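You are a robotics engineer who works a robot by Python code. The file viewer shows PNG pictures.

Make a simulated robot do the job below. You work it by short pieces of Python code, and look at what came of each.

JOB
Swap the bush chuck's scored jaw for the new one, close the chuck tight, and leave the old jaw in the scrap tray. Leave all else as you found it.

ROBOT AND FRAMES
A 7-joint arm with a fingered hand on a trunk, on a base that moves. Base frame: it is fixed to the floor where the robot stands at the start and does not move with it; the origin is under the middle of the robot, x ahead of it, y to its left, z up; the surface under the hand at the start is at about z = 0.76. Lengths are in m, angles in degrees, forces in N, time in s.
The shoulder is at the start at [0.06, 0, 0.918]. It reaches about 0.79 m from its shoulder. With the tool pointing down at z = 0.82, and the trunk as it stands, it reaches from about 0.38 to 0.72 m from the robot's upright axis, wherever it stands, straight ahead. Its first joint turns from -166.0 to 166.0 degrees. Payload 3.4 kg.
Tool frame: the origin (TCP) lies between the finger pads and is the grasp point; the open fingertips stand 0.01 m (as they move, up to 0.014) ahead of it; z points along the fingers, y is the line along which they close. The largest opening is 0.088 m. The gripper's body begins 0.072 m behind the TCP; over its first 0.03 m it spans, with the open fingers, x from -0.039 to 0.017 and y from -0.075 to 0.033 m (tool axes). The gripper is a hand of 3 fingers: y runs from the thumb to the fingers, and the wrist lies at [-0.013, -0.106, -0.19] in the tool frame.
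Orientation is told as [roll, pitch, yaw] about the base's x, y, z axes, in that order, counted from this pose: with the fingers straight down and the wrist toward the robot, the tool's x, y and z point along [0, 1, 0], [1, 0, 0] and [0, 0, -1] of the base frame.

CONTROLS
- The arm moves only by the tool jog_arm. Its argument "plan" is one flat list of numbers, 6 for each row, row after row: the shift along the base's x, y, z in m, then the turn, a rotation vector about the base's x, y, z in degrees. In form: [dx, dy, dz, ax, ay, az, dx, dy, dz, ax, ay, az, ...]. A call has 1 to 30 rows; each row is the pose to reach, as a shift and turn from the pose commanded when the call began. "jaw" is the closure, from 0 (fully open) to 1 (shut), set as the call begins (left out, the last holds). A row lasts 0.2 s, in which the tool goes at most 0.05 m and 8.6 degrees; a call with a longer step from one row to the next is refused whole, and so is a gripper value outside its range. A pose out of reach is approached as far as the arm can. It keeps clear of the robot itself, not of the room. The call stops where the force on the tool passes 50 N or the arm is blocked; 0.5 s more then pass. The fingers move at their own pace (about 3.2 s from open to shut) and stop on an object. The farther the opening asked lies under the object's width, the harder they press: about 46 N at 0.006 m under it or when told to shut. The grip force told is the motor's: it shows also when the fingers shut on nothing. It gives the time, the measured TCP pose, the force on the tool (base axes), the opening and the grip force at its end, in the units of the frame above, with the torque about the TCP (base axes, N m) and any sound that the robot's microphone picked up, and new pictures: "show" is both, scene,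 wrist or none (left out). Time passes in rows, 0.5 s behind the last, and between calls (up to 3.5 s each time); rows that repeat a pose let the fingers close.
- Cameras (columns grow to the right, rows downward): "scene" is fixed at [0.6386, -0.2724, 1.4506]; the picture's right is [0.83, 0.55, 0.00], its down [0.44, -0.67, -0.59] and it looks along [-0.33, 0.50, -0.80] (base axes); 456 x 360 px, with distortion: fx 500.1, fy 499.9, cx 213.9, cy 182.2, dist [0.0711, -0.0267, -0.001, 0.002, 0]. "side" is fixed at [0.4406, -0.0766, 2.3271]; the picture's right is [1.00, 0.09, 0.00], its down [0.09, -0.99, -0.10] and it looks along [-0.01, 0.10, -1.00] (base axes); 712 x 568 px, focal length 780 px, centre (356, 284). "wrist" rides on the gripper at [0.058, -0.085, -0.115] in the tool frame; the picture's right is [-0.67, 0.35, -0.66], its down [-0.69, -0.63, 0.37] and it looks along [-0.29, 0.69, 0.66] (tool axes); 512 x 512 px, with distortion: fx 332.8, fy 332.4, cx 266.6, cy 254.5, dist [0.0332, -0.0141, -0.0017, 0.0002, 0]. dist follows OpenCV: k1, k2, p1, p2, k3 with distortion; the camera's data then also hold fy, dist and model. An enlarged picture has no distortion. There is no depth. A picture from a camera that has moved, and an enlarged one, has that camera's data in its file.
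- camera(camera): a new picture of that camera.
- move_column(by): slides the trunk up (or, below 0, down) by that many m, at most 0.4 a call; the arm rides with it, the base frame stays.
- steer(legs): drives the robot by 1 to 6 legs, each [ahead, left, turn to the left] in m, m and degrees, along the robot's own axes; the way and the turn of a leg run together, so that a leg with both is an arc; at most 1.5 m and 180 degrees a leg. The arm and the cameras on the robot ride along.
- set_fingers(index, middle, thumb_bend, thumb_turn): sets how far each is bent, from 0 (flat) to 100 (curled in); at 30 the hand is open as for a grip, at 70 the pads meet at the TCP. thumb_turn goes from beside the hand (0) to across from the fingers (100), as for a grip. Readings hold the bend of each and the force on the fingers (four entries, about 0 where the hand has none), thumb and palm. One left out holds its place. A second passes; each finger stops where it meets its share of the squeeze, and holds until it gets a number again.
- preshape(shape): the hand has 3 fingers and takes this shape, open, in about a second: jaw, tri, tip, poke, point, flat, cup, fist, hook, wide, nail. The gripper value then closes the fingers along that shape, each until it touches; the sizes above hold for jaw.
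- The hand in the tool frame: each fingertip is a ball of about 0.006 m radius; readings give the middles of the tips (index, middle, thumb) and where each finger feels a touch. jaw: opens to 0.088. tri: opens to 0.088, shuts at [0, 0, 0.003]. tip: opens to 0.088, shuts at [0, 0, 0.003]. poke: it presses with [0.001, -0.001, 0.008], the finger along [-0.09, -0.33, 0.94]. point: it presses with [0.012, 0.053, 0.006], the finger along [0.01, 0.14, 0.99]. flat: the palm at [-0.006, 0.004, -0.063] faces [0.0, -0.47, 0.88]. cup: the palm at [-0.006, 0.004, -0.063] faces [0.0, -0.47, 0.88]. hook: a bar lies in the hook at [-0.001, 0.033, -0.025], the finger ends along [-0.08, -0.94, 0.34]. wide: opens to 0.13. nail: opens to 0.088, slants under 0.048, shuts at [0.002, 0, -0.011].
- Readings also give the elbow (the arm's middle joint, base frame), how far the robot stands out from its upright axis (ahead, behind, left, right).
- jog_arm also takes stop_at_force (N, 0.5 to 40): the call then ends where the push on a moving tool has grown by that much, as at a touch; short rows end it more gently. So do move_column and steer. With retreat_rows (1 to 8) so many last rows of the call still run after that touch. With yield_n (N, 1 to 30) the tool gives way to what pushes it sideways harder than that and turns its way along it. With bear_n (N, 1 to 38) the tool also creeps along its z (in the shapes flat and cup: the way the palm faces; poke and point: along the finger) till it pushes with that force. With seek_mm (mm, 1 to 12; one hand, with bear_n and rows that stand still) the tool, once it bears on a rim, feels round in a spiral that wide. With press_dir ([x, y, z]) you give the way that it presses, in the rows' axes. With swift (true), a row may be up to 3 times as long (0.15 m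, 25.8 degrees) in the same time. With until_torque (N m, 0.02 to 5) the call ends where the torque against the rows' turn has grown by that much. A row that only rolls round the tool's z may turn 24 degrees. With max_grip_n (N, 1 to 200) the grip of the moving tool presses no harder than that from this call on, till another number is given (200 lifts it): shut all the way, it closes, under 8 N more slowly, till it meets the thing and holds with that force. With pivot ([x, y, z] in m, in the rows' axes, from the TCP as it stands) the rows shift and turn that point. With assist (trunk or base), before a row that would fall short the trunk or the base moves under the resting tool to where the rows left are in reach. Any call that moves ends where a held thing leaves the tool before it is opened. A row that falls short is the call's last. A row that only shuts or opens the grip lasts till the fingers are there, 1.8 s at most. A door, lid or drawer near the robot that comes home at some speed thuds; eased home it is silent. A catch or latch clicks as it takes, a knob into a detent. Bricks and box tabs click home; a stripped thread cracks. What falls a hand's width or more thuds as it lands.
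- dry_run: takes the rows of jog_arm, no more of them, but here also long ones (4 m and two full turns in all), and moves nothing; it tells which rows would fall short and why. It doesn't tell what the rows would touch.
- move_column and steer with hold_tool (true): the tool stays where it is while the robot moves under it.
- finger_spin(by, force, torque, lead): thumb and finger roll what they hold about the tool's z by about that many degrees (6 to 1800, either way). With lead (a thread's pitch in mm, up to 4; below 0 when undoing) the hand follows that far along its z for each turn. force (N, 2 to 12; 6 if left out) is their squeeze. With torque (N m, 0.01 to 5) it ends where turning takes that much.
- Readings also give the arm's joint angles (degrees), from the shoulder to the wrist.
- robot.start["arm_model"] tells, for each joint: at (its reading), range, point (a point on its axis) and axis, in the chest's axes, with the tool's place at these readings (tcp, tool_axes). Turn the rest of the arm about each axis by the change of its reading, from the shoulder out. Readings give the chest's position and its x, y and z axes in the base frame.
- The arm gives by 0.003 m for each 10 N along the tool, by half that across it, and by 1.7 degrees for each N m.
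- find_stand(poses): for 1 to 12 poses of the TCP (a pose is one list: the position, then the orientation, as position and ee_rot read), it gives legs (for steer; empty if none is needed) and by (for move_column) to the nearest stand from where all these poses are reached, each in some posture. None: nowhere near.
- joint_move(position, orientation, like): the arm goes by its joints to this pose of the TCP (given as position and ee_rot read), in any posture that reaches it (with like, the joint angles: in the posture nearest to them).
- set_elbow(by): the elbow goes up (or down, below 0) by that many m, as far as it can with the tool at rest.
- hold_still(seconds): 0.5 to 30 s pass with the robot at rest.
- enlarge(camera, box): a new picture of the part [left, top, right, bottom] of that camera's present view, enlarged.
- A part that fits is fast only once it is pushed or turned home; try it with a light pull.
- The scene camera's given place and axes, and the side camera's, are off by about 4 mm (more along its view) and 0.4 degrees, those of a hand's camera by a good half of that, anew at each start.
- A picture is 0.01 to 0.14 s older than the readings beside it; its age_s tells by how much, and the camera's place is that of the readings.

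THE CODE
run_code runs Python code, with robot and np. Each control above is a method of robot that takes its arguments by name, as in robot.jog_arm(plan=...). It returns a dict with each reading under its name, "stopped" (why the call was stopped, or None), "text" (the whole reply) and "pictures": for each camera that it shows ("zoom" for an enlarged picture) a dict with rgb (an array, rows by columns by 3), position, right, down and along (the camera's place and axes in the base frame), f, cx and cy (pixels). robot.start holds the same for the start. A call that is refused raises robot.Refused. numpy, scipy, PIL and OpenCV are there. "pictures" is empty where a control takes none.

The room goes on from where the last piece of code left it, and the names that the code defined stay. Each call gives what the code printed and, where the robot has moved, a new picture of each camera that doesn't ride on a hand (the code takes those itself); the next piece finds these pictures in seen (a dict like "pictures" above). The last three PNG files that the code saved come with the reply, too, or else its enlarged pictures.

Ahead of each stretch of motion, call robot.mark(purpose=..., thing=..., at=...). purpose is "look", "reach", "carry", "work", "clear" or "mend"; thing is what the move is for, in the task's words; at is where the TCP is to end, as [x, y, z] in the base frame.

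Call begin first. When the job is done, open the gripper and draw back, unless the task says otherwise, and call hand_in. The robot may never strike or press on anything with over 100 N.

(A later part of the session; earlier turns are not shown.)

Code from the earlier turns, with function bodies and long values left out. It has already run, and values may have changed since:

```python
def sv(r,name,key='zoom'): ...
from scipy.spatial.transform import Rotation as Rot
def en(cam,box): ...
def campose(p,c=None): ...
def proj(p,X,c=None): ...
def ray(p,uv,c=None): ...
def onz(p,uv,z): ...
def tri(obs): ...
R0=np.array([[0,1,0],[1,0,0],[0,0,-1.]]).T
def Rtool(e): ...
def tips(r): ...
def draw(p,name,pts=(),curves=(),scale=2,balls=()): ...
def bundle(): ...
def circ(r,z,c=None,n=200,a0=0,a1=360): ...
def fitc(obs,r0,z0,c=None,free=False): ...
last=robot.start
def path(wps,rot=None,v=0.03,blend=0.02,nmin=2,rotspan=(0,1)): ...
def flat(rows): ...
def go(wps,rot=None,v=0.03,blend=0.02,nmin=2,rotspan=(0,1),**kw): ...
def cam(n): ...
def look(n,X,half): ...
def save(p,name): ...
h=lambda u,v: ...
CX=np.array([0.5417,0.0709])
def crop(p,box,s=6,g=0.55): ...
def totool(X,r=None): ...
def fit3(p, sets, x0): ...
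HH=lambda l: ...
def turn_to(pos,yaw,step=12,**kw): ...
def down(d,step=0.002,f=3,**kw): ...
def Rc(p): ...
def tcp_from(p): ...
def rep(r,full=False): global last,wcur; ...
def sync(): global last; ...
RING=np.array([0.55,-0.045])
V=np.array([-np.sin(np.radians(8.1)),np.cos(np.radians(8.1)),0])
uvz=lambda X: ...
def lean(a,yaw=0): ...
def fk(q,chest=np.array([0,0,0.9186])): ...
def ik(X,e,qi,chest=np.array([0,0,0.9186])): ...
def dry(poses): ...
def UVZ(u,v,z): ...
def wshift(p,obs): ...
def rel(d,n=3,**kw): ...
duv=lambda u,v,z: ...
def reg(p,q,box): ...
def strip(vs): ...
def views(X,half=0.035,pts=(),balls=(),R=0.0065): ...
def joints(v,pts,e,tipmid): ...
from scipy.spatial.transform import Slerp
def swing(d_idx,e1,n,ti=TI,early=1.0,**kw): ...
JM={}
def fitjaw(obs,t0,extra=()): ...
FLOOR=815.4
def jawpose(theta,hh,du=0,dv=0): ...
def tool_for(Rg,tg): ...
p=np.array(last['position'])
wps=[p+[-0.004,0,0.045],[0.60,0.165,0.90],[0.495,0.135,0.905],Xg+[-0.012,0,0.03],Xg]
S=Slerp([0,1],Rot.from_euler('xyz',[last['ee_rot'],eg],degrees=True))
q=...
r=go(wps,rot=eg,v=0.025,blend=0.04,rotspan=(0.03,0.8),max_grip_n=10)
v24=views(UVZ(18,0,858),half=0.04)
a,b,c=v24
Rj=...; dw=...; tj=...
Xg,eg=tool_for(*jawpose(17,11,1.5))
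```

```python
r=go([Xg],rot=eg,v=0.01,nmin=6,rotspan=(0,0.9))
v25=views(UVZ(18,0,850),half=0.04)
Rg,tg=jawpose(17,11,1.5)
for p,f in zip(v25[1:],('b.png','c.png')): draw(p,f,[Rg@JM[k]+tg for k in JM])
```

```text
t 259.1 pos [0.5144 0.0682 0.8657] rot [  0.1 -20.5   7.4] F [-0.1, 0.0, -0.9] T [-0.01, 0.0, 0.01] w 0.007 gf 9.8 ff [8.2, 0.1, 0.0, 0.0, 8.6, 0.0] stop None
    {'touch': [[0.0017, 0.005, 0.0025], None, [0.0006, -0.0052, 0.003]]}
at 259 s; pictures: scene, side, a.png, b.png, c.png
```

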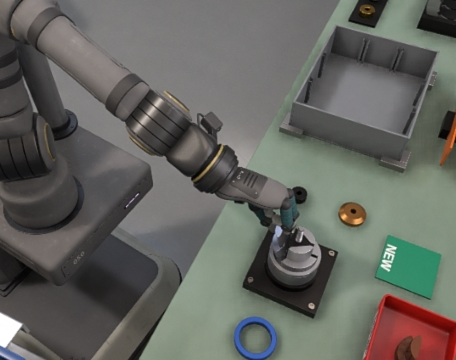

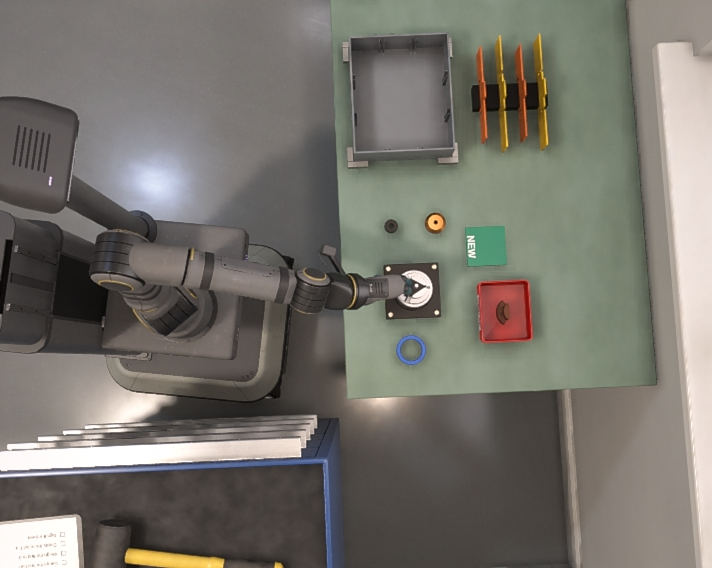

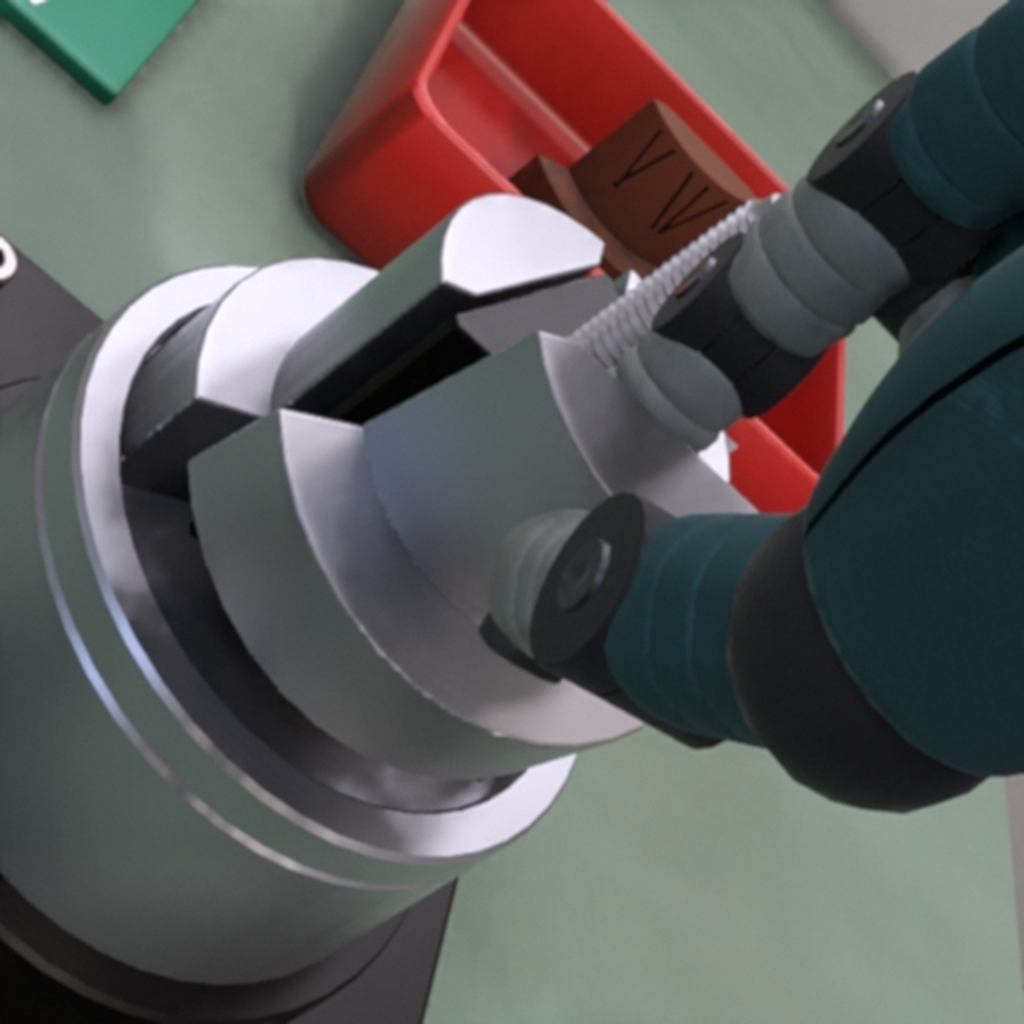

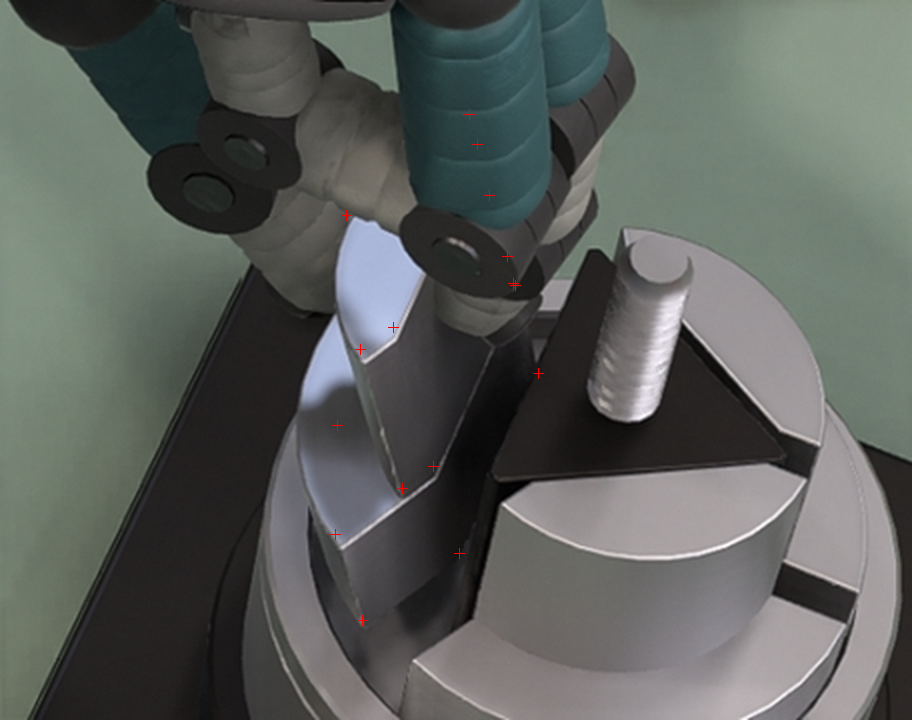

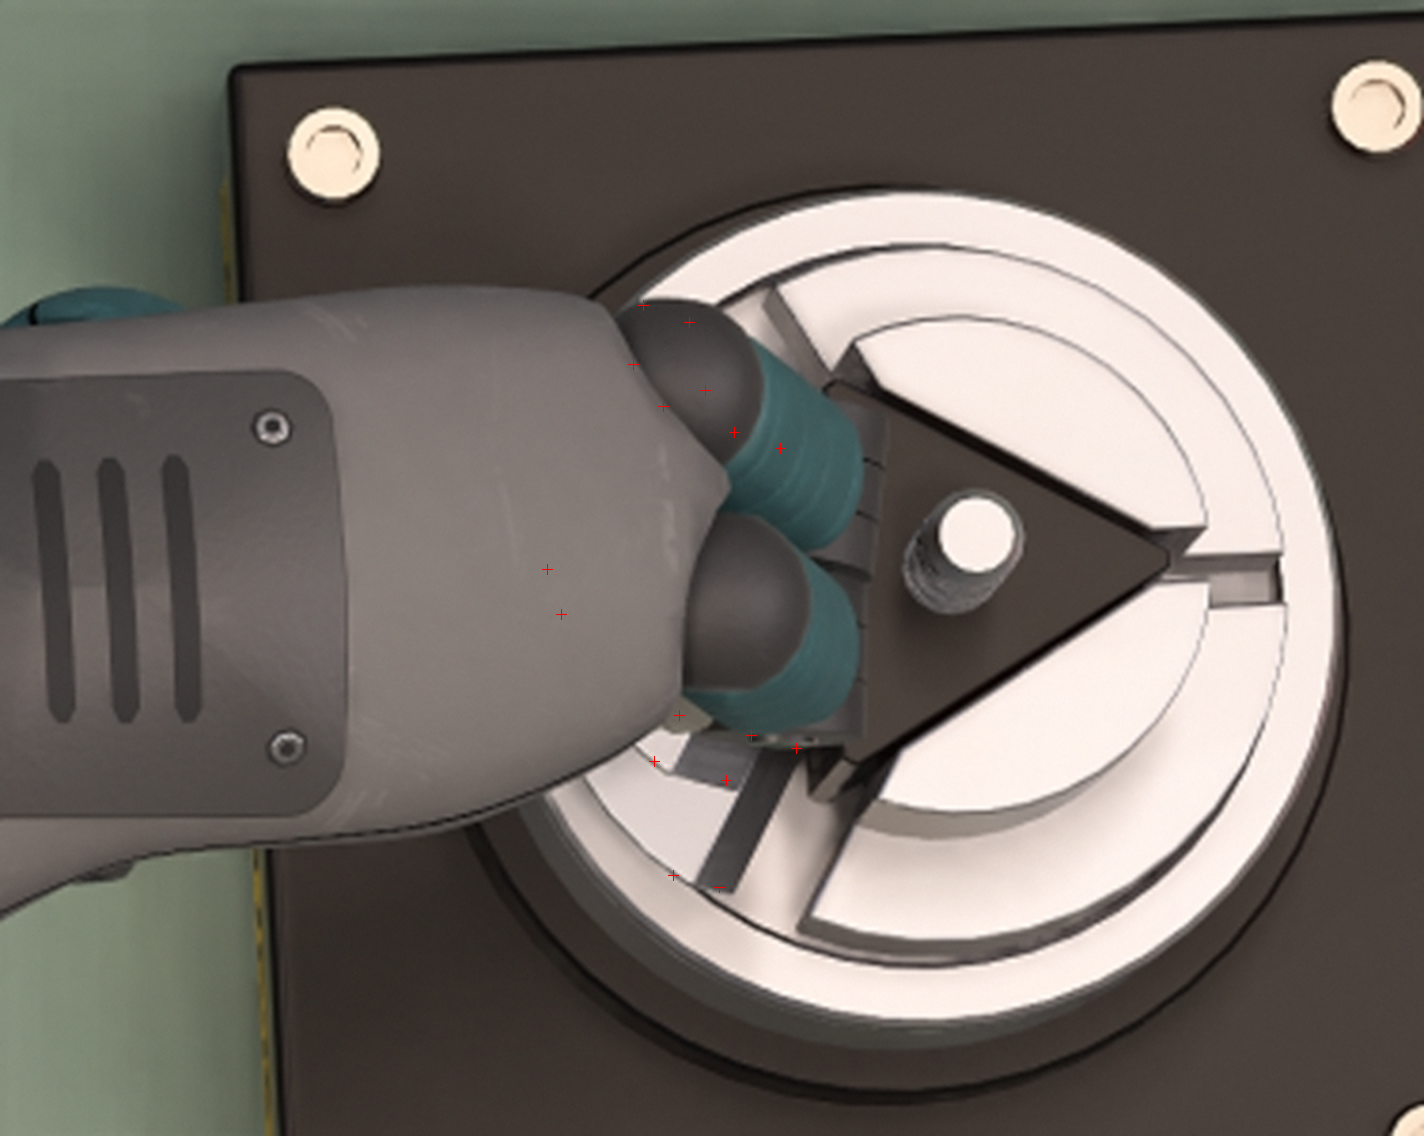

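```python
pv=UVZ(10.5,0,832)-np.array(last['position'])
rows=[list(duv(-0.2*min(1,i/2),0.5*min(1,i/2),-1.3*i))+list(-V*3*min(1,i/6)) for i in range(1,10)]
r=rep(robot.jog_arm(plan=flat(rows),pivot=[float(x) for x in pv],stop_at_force=3),True)
v26=views(UVZ(18,0,850),half=0.04)
```

```text
t: 261.6
position: [0.5115, 0.0695, 0.8557]
ee_rot: [0.3, -23.3, 7.2]
contact_force: [-0.3, 0.5, -0.5]
wrist_torque: [0.0, -0.01, -0.03]
grip_width: 0.0077
finger_force: 9.9
shape: tip
bend: [67.0, 100.0, 67.0, 100.0]
finger forces: [8.8, 0.1, 0.0, 0.1, 8.9, 0.1]
fingertips: [[0.0015, 0.0091, 0.0034], [-0.0066, -0.0022, -0.0492], [-0.0017, -0.0096, 0.0022]]
touch: [[0.0008, 0.0058, 0.0033], -, [-0.0008, -0.0057, 0.0024]]
joint angles: [-131.9, 17.7, -132.2, 122.6, 63.5, 16.0, -55.3]
elbow: [0.0415, 0.0607, 1.0643]
joints allow a turn about the tool's z of: [180.0, -190.0]
trunk travel left (down, up): [-0.281, 0.309]
robot x, y, heading: [-0.0037, 0.0031, 0.1]
stands out: [0.531, 0.245, 0.237, 0.237]
chest position: [-0.0, 0.0007, 0.8076]
chest axes: [[1.0, 0.0, 0.0005], [0.0, 1.0, -0.0007], [-0.0005, 0.0007, 1.0]]
stopped in row 9: the force on the tool changed by as much as was asked; the commanded pose now lies on the row's line, as far along as the tool got
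steady [0.512  0.0689 0.8567] [  0.18 -23.32   7.25]
at 262 s; pictures: scene, side, a.png, b.png, c.png
```

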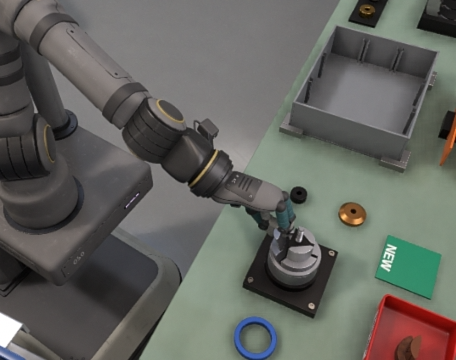

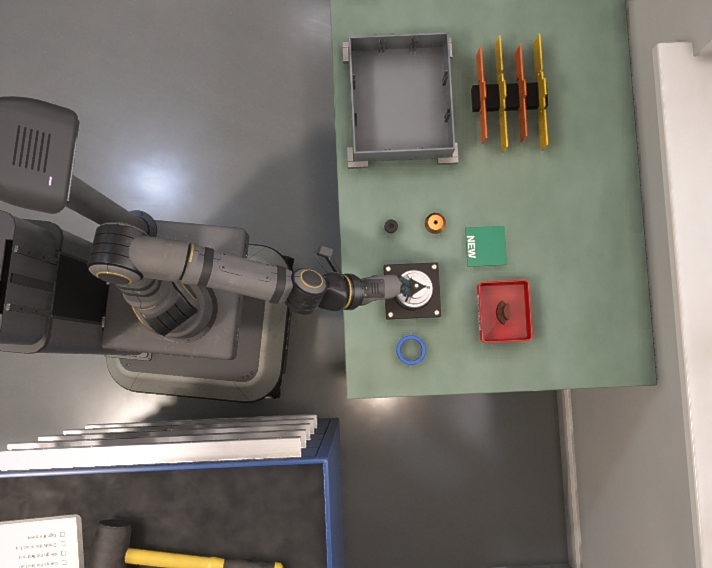

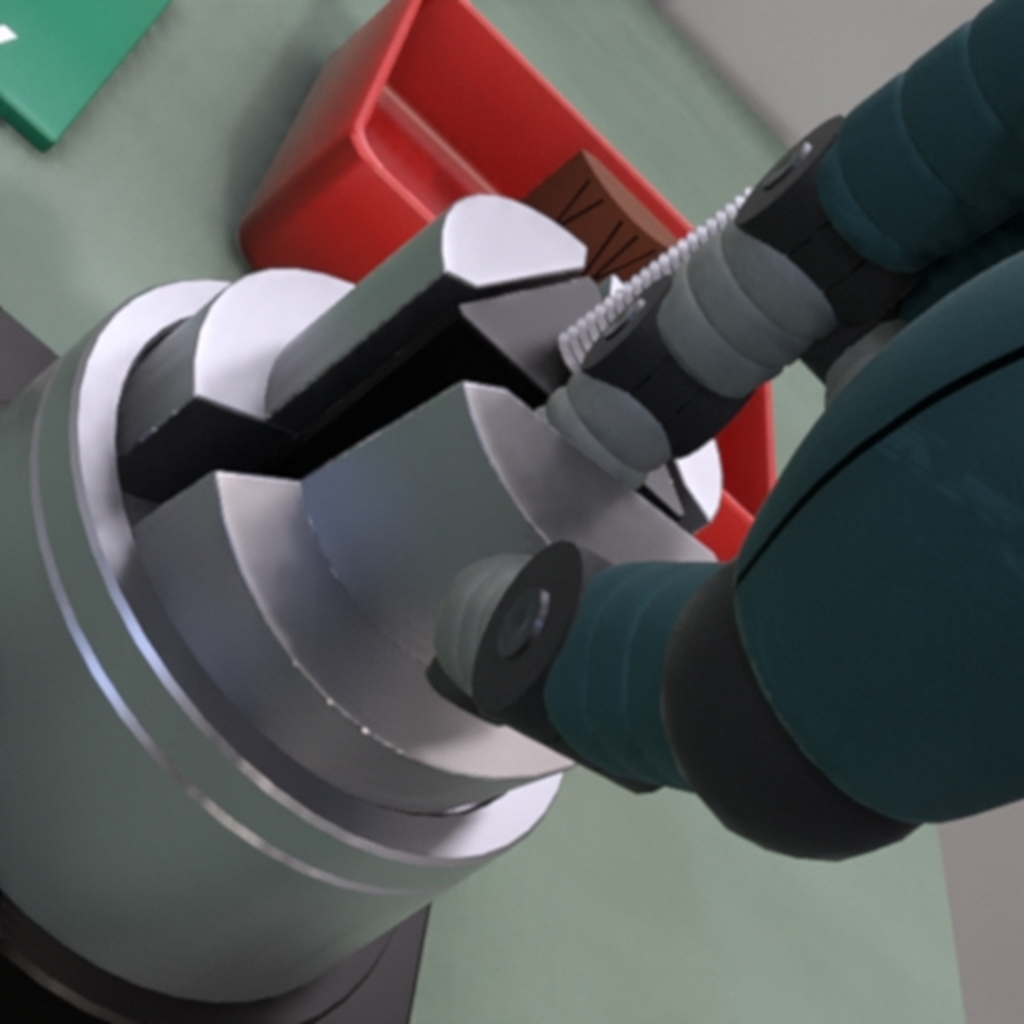

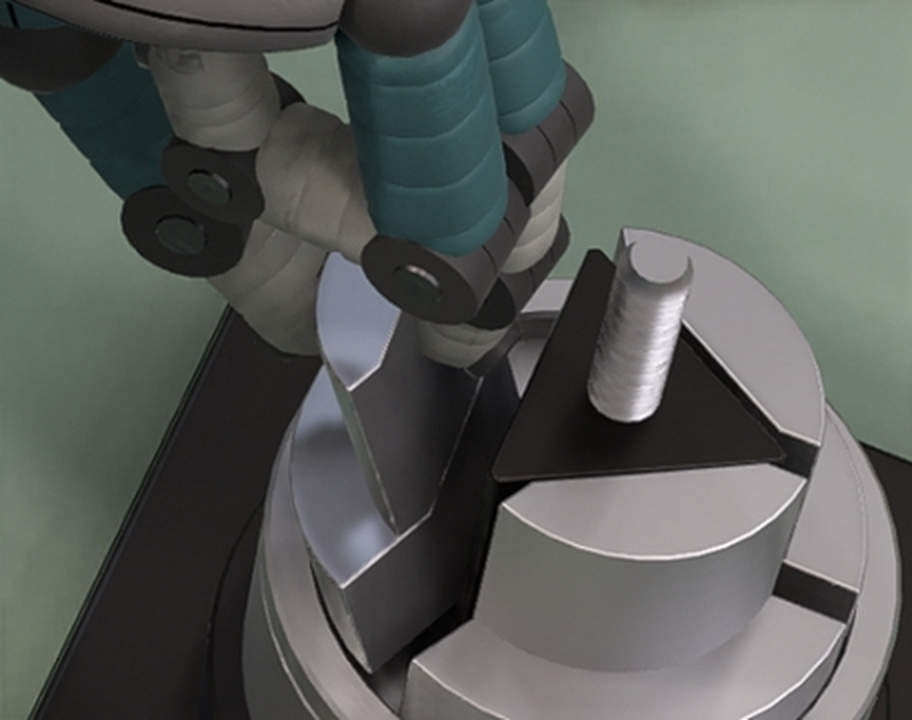

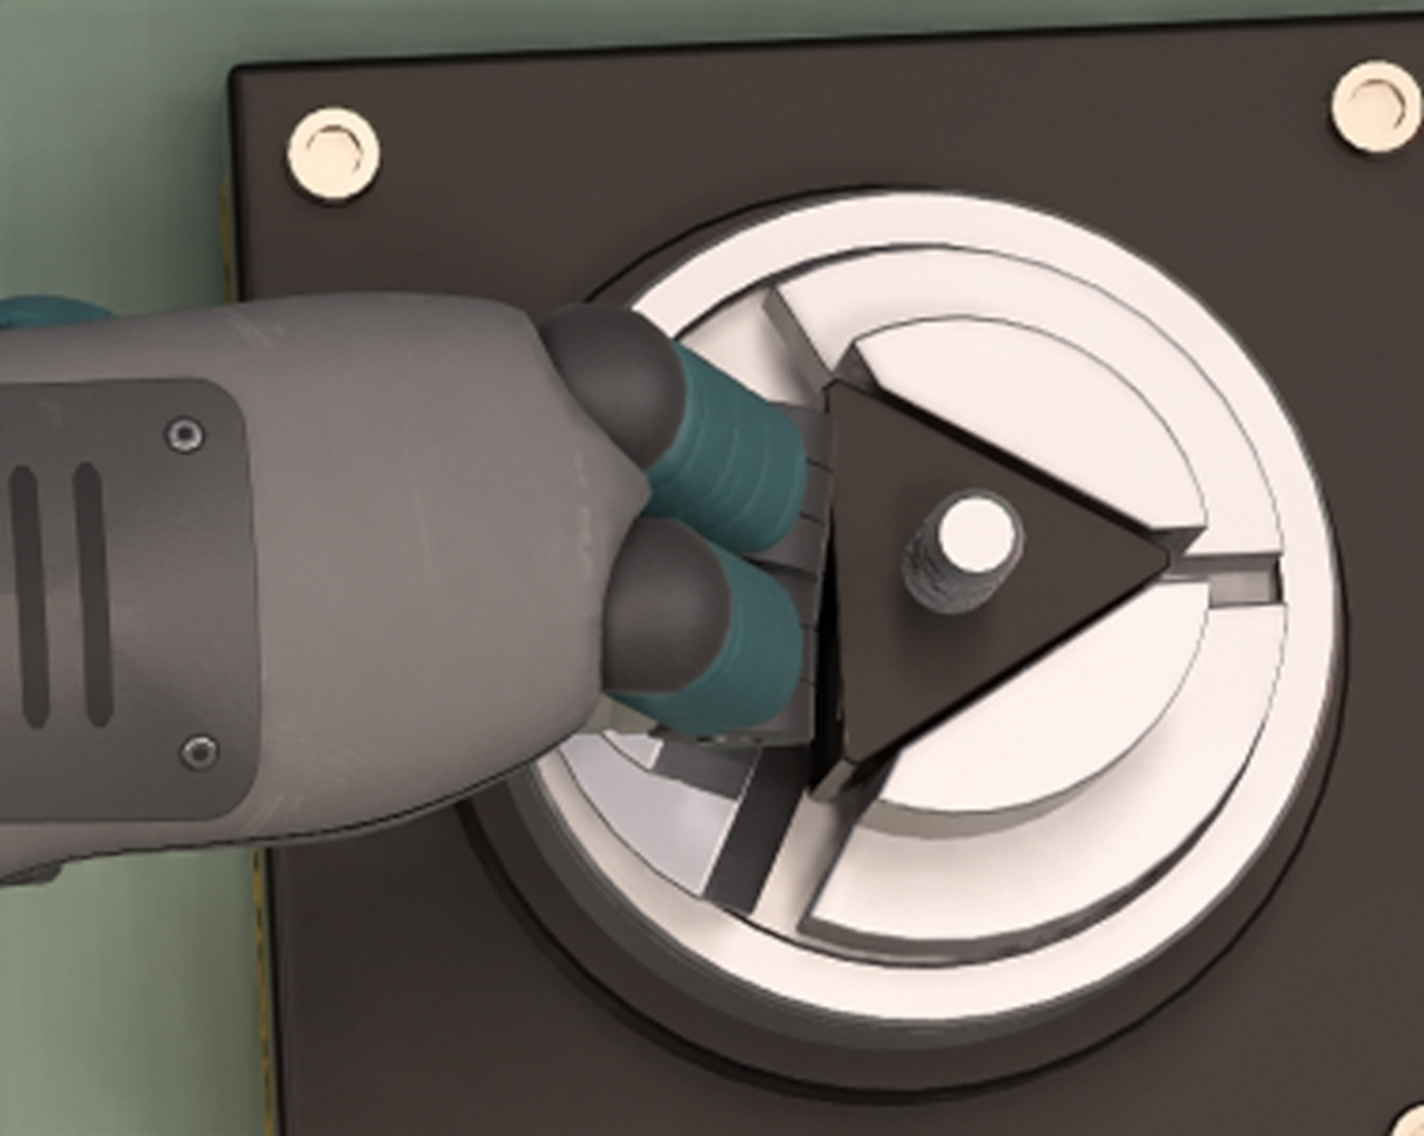

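```python
robot.mark(purpose='clear',thing="the new jaw",at=[0.511,0.069,0.875])
tr=[(0,0,0),(0,0,0),(0.5,0,2),(0.5,0,4.5),(0.5,0,7),(0.5,0,9.5),(1,0,13),(2,0,18)]
r=rep(robot.jog_arm(plan=flat([list(duv(*t))+[0,0,0] for t in tr]),jaw=0.835))
v27=views(UVZ(10,0,850),half=0.04)
```

```text
t 264.6 pos [0.5095 0.0694 0.8745] rot [  0.2 -23.2   7.3] F [-0.9, 0.3, 0.3] T [0.01, 0.02, -0.02] w 0.0147 gf 0.1 ff [0.1, 0.0, 0.0, 0.0, 0.1, 0.1] stop None
at 265 s; pictures: scene, side, a.png, b.png, c.png
```

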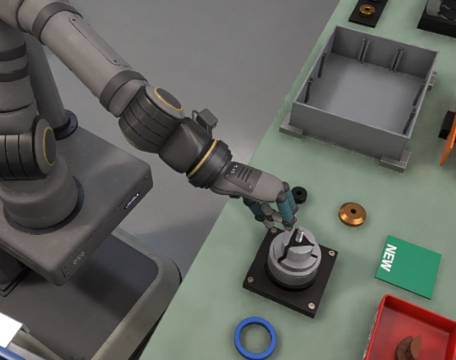

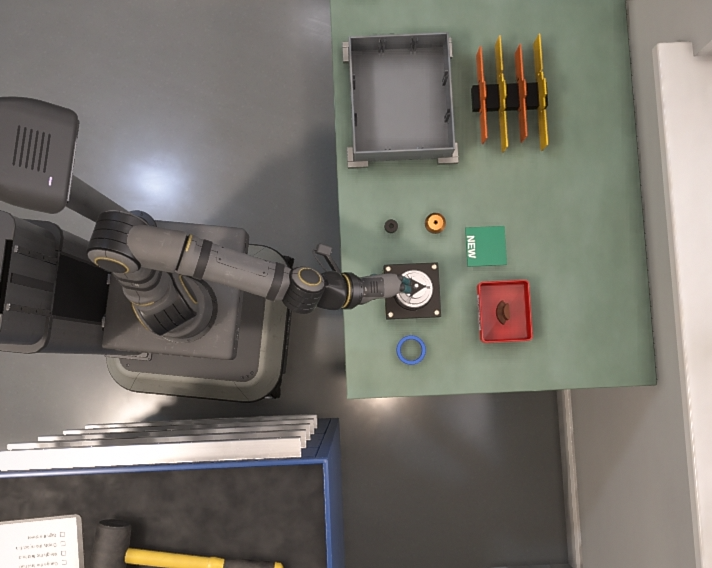

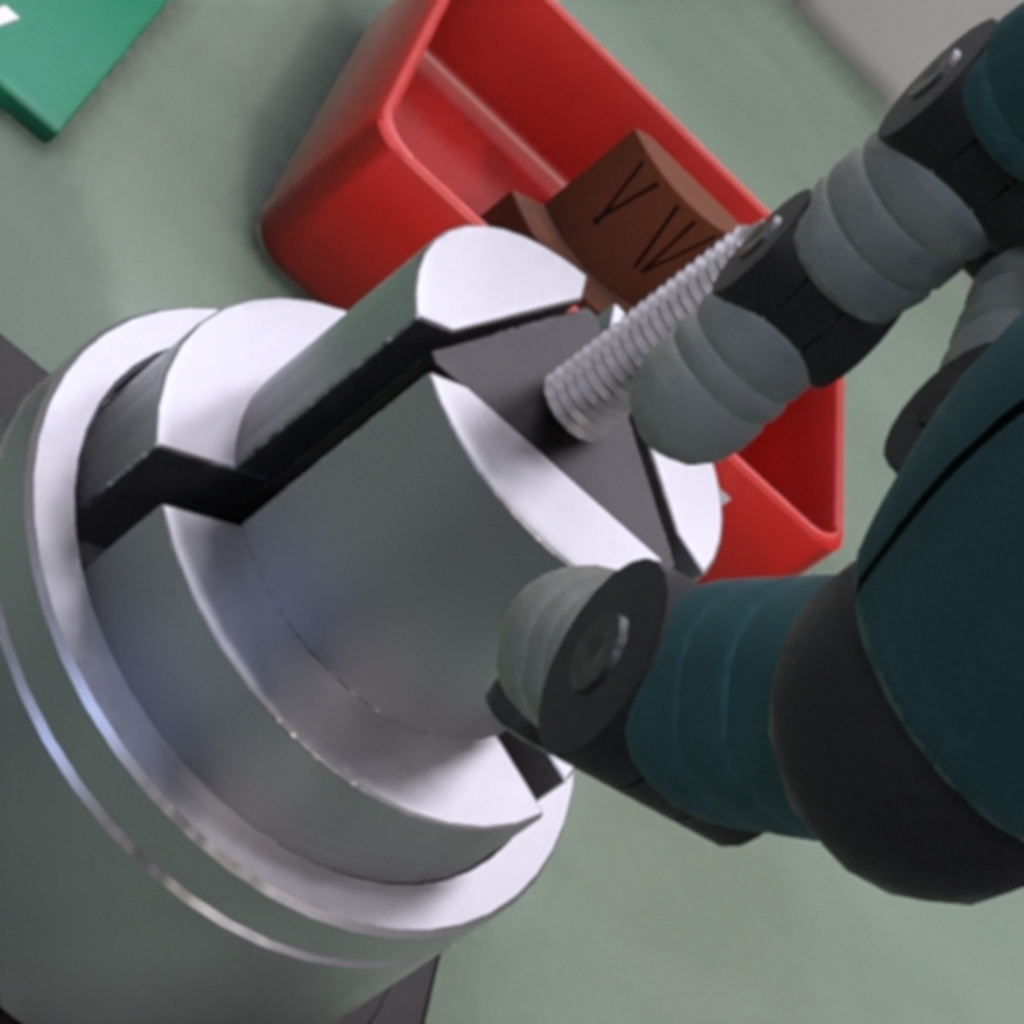

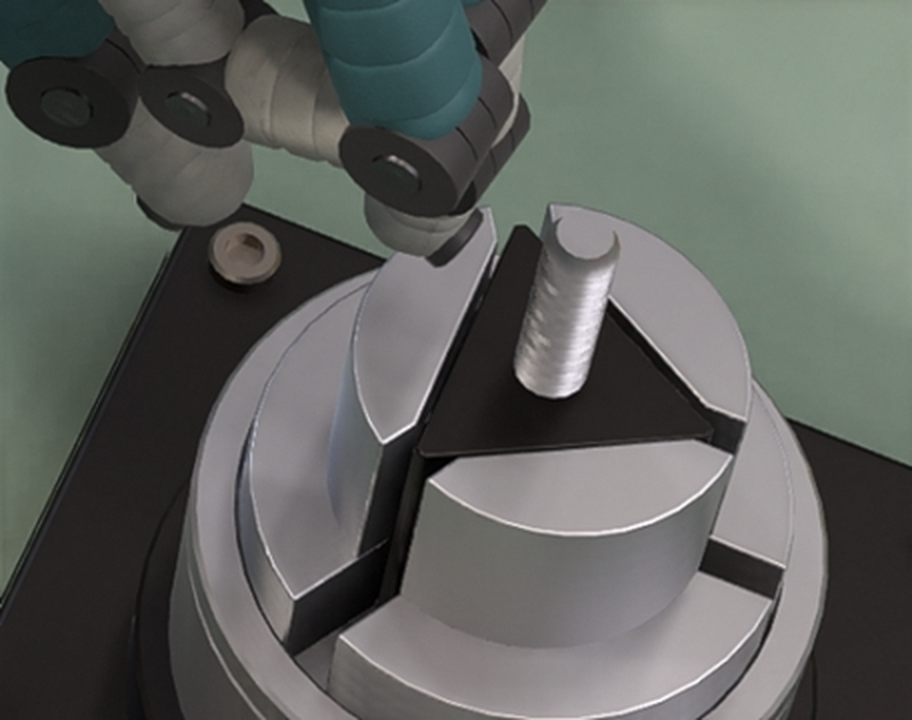

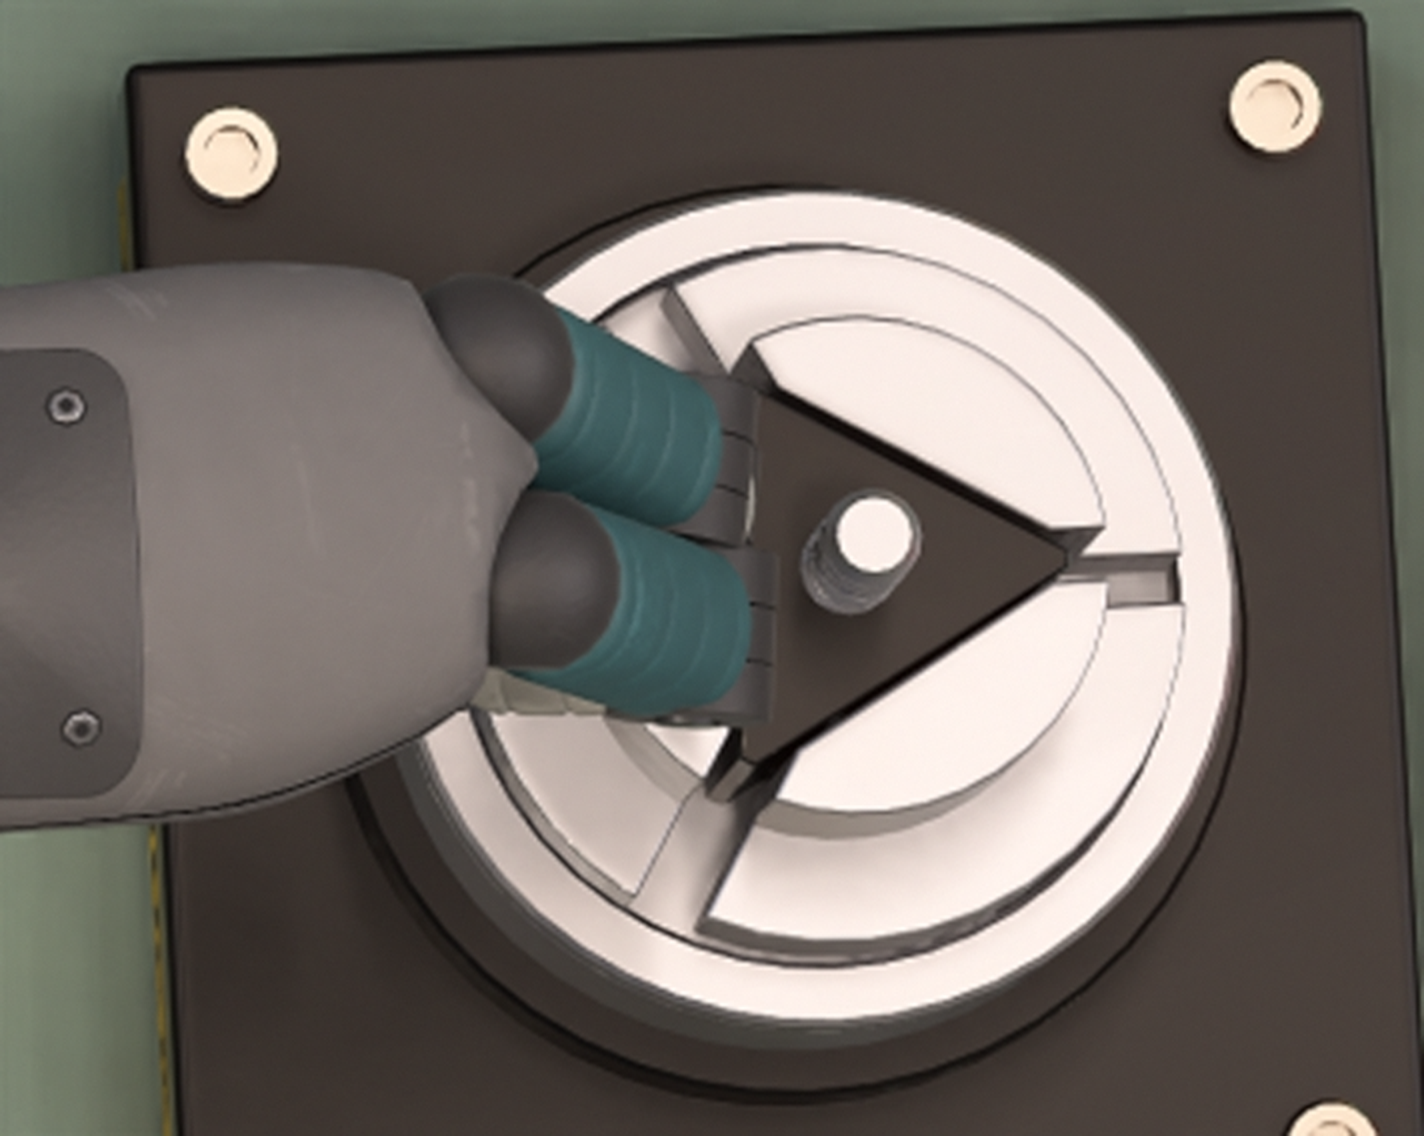

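```python
robot.mark(purpose='reach',thing="the chuck's blue ring",at=[0.5503,-0.0457,0.7705])
p=np.array(last['position'])
r=go([p+[-0.018,-0.012,0.022],[0.51,-0.04,0.885],[0.5503,-0.0457,0.84],[0.5503,-0.0457,0.81]],rot=[0,0,8],v=0.018,blend=0.03,rotspan=(0.15,0.9),jaw=0.19)
r=rep(robot.preshape(shape='tri'),True)
T=tips(r)
a=look('wrist',[*RING,0.77],0.05); b=look('scene',[*RING,0.77],0.05); c=look('side',[*CX,0.845],0.045); sc=look('scene',[*CX,0.845],0.04)
rc=[circ(.029,.7685,c=[0.5503,-0.0457]),circ(.022,.7685,c=[0.5503,-0.0457])]
draw(a,'a.png',curves=rc); draw(b,'b.png',T,curves=rc,balls=T); draw(c,'c.png',curves=[circ(.0215,.858)]); v28=(a,b,c,sc)
```

```text
t 268.5 pos [ 0.55   -0.0475  0.8097] rot [-0.1 -0.3  8. ] F [0.9, 0.0, -0.2] T [0.01, 0.0, 0.03] w 0.0701 gf 0.1 ff [0.0, 0.0, 0.0, 0.0, 0.0, 0.0] stop None
t: 269.4
position: [0.5502, -0.047, 0.8102]
ee_rot: [-0.1, -0.3, 8.1]
contact_force: [0.1, 0.3, 0.1]
wrist_torque: [0.01, 0.03, -0.03]
grip_width: 0.0841
finger_force: 0.1
shape: tri
bend: [31.0, 33.0, 30.0, 97.0]
finger forces: [0.1, 0.0, 0.0, 0.0, 0.0, 0.1]
fingertips: [[0.0064, 0.0491, 0.0018], [-0.0076, 0.0457, 0.0035], [-0.0002, -0.0503, 0.0018]]
joint angles: [-119.3, -20.2, -119.9, 95.1, -12.7, 38.2, -8.6]
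elbow: [0.1376, -0.0803, 1.0456]
trunk travel left (down, up): [-0.281, 0.309]
robot x, y, heading: [-0.0037, 0.0031, 0.1]
stands out: [0.615, 0.245, 0.237, 0.237]
chest position: [-0.0002, 0.0, 0.8083]
chest axes: [[1.0, 0.0, 0.0003], [0.0, 1.0, -0.0003], [-0.0003, 0.0003, 1.0]]
steady [ 0.5499 -0.0473  0.8097] [-0.08 -0.32  8.03]
at 269 s; pictures: scene, side, a.png, b.png, c.png
```

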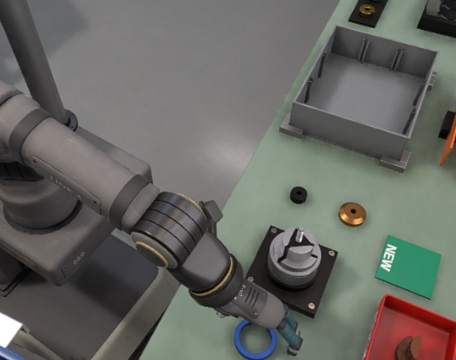

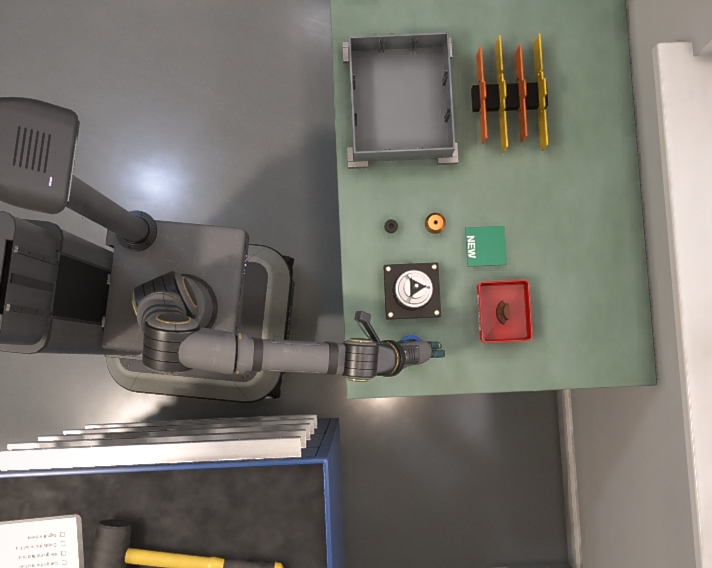

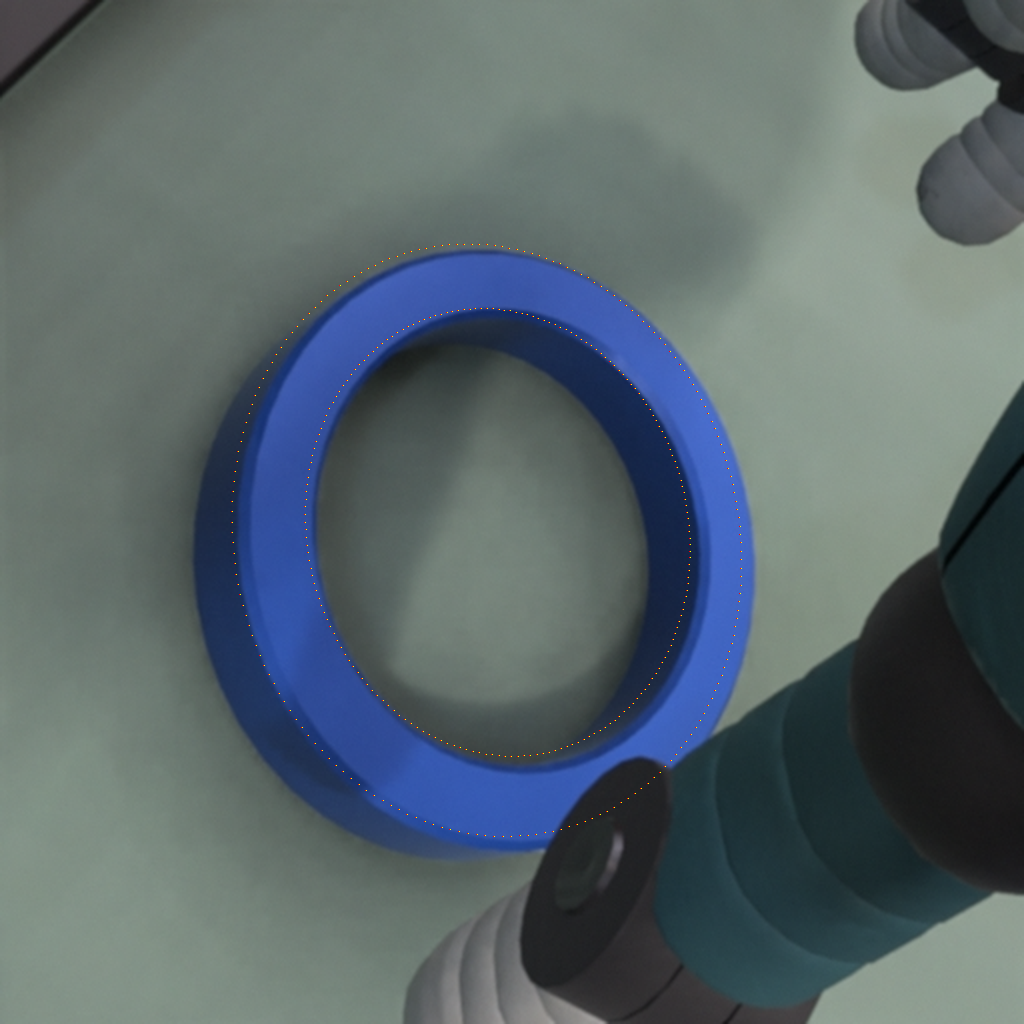

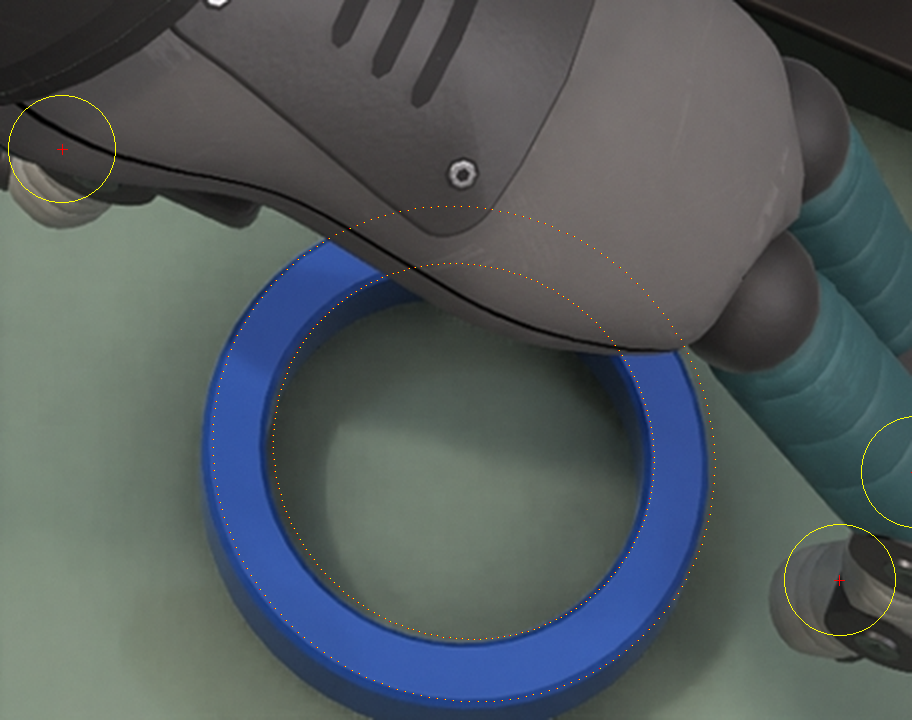

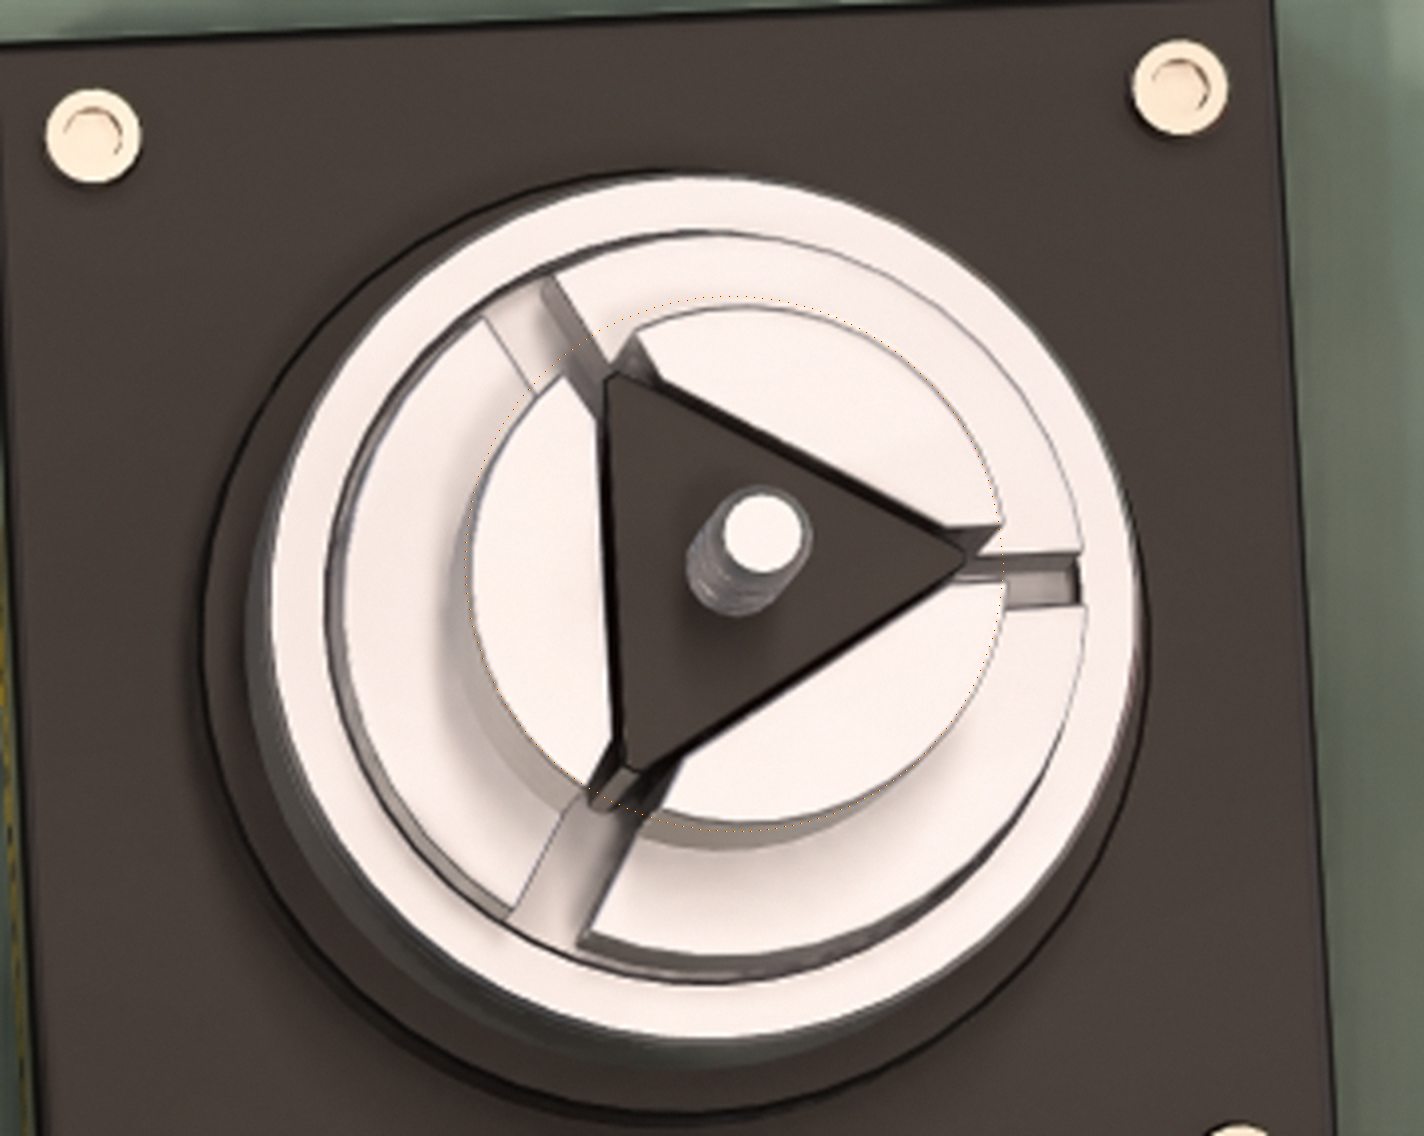

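```python
zs=[.005,.012,.02,.027,.032,.035,.037,.0385,.04,.0415]
r=rep(robot.jog_arm(plan=flat([[0.0003,0.0008,-z,0,0.3,0] for z in zs]),jaw=0.23,stop_at_force=4))
r=rep(robot.jog_arm(plan=[0]*18,jaw=1.0,max_grip_n=7,bear_n=3),True)
a=look('wrist',[*RING,0.77],0.05); b=look('scene',[*RING,0.77],0.05)
draw(a,'a.png'); draw(b,'b.png')
```

```text
t 271.9 pos [ 0.5513 -0.0468  0.7694] rot [ 0.1 -0.   8. ] F [-0.1, 0.1, 2.6] T [-0.05, -0.07, 0.01] w 0.0691 gf 0.2 ff [0.0, 2.9, 0.1, 0.0, 0.0, 0.1] stop None
    {'touch': [None, [-0.0091, 0.0412, 0.0106], None]}
t: 274.0
position: [0.5518, -0.0459, 0.7696]
ee_rot: [0.1, -0.1, 8.1]
contact_force: [0.9, -0.2, 3.7]
mean force: [0.76, 0.51, 2.86]
wrist_torque: [0.0, -0.06, 0.03]
grip_width: 0.0538
finger_force: 6.8
shape: tri
bend: [46.0, 48.0, 45.0, 99.0]
finger forces: [3.2, 4.8, 0.1, 0.1, 6.6, 0.0]
fingertips: [[0.0078, 0.032, 0.0042], [-0.0074, 0.0316, 0.0025], [0.0003, -0.034, 0.0028]]
touch: [[0.0092, 0.0296, 0.0056], [-0.0069, 0.0276, 0.0048], [0.0012, -0.0302, 0.0041]]
joint angles: [-122.8, -22.3, -124.3, 99.4, -14.5, 31.9, -7.7]
elbow: [0.1481, -0.0823, 1.0393]
joints allow a turn about the tool's z of: [80.0, -90.0]
trunk travel left (down, up): [-0.281, 0.309]
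robot x, y, heading: [-0.0037, 0.0031, 0.1]
stands out: [0.61, 0.245, 0.237, 0.237]
chest position: [-0.0003, 0.0, 0.8087]
chest axes: [[1.0, 0.0, 0.0004], [0.0, 1.0, -0.0004], [-0.0004, 0.0004, 1.0]]
steady [ 0.5515 -0.0468  0.7695] [ 0.06 -0.1   7.99]
at 274 s; pictures: scene, side, a.png, b.png
```

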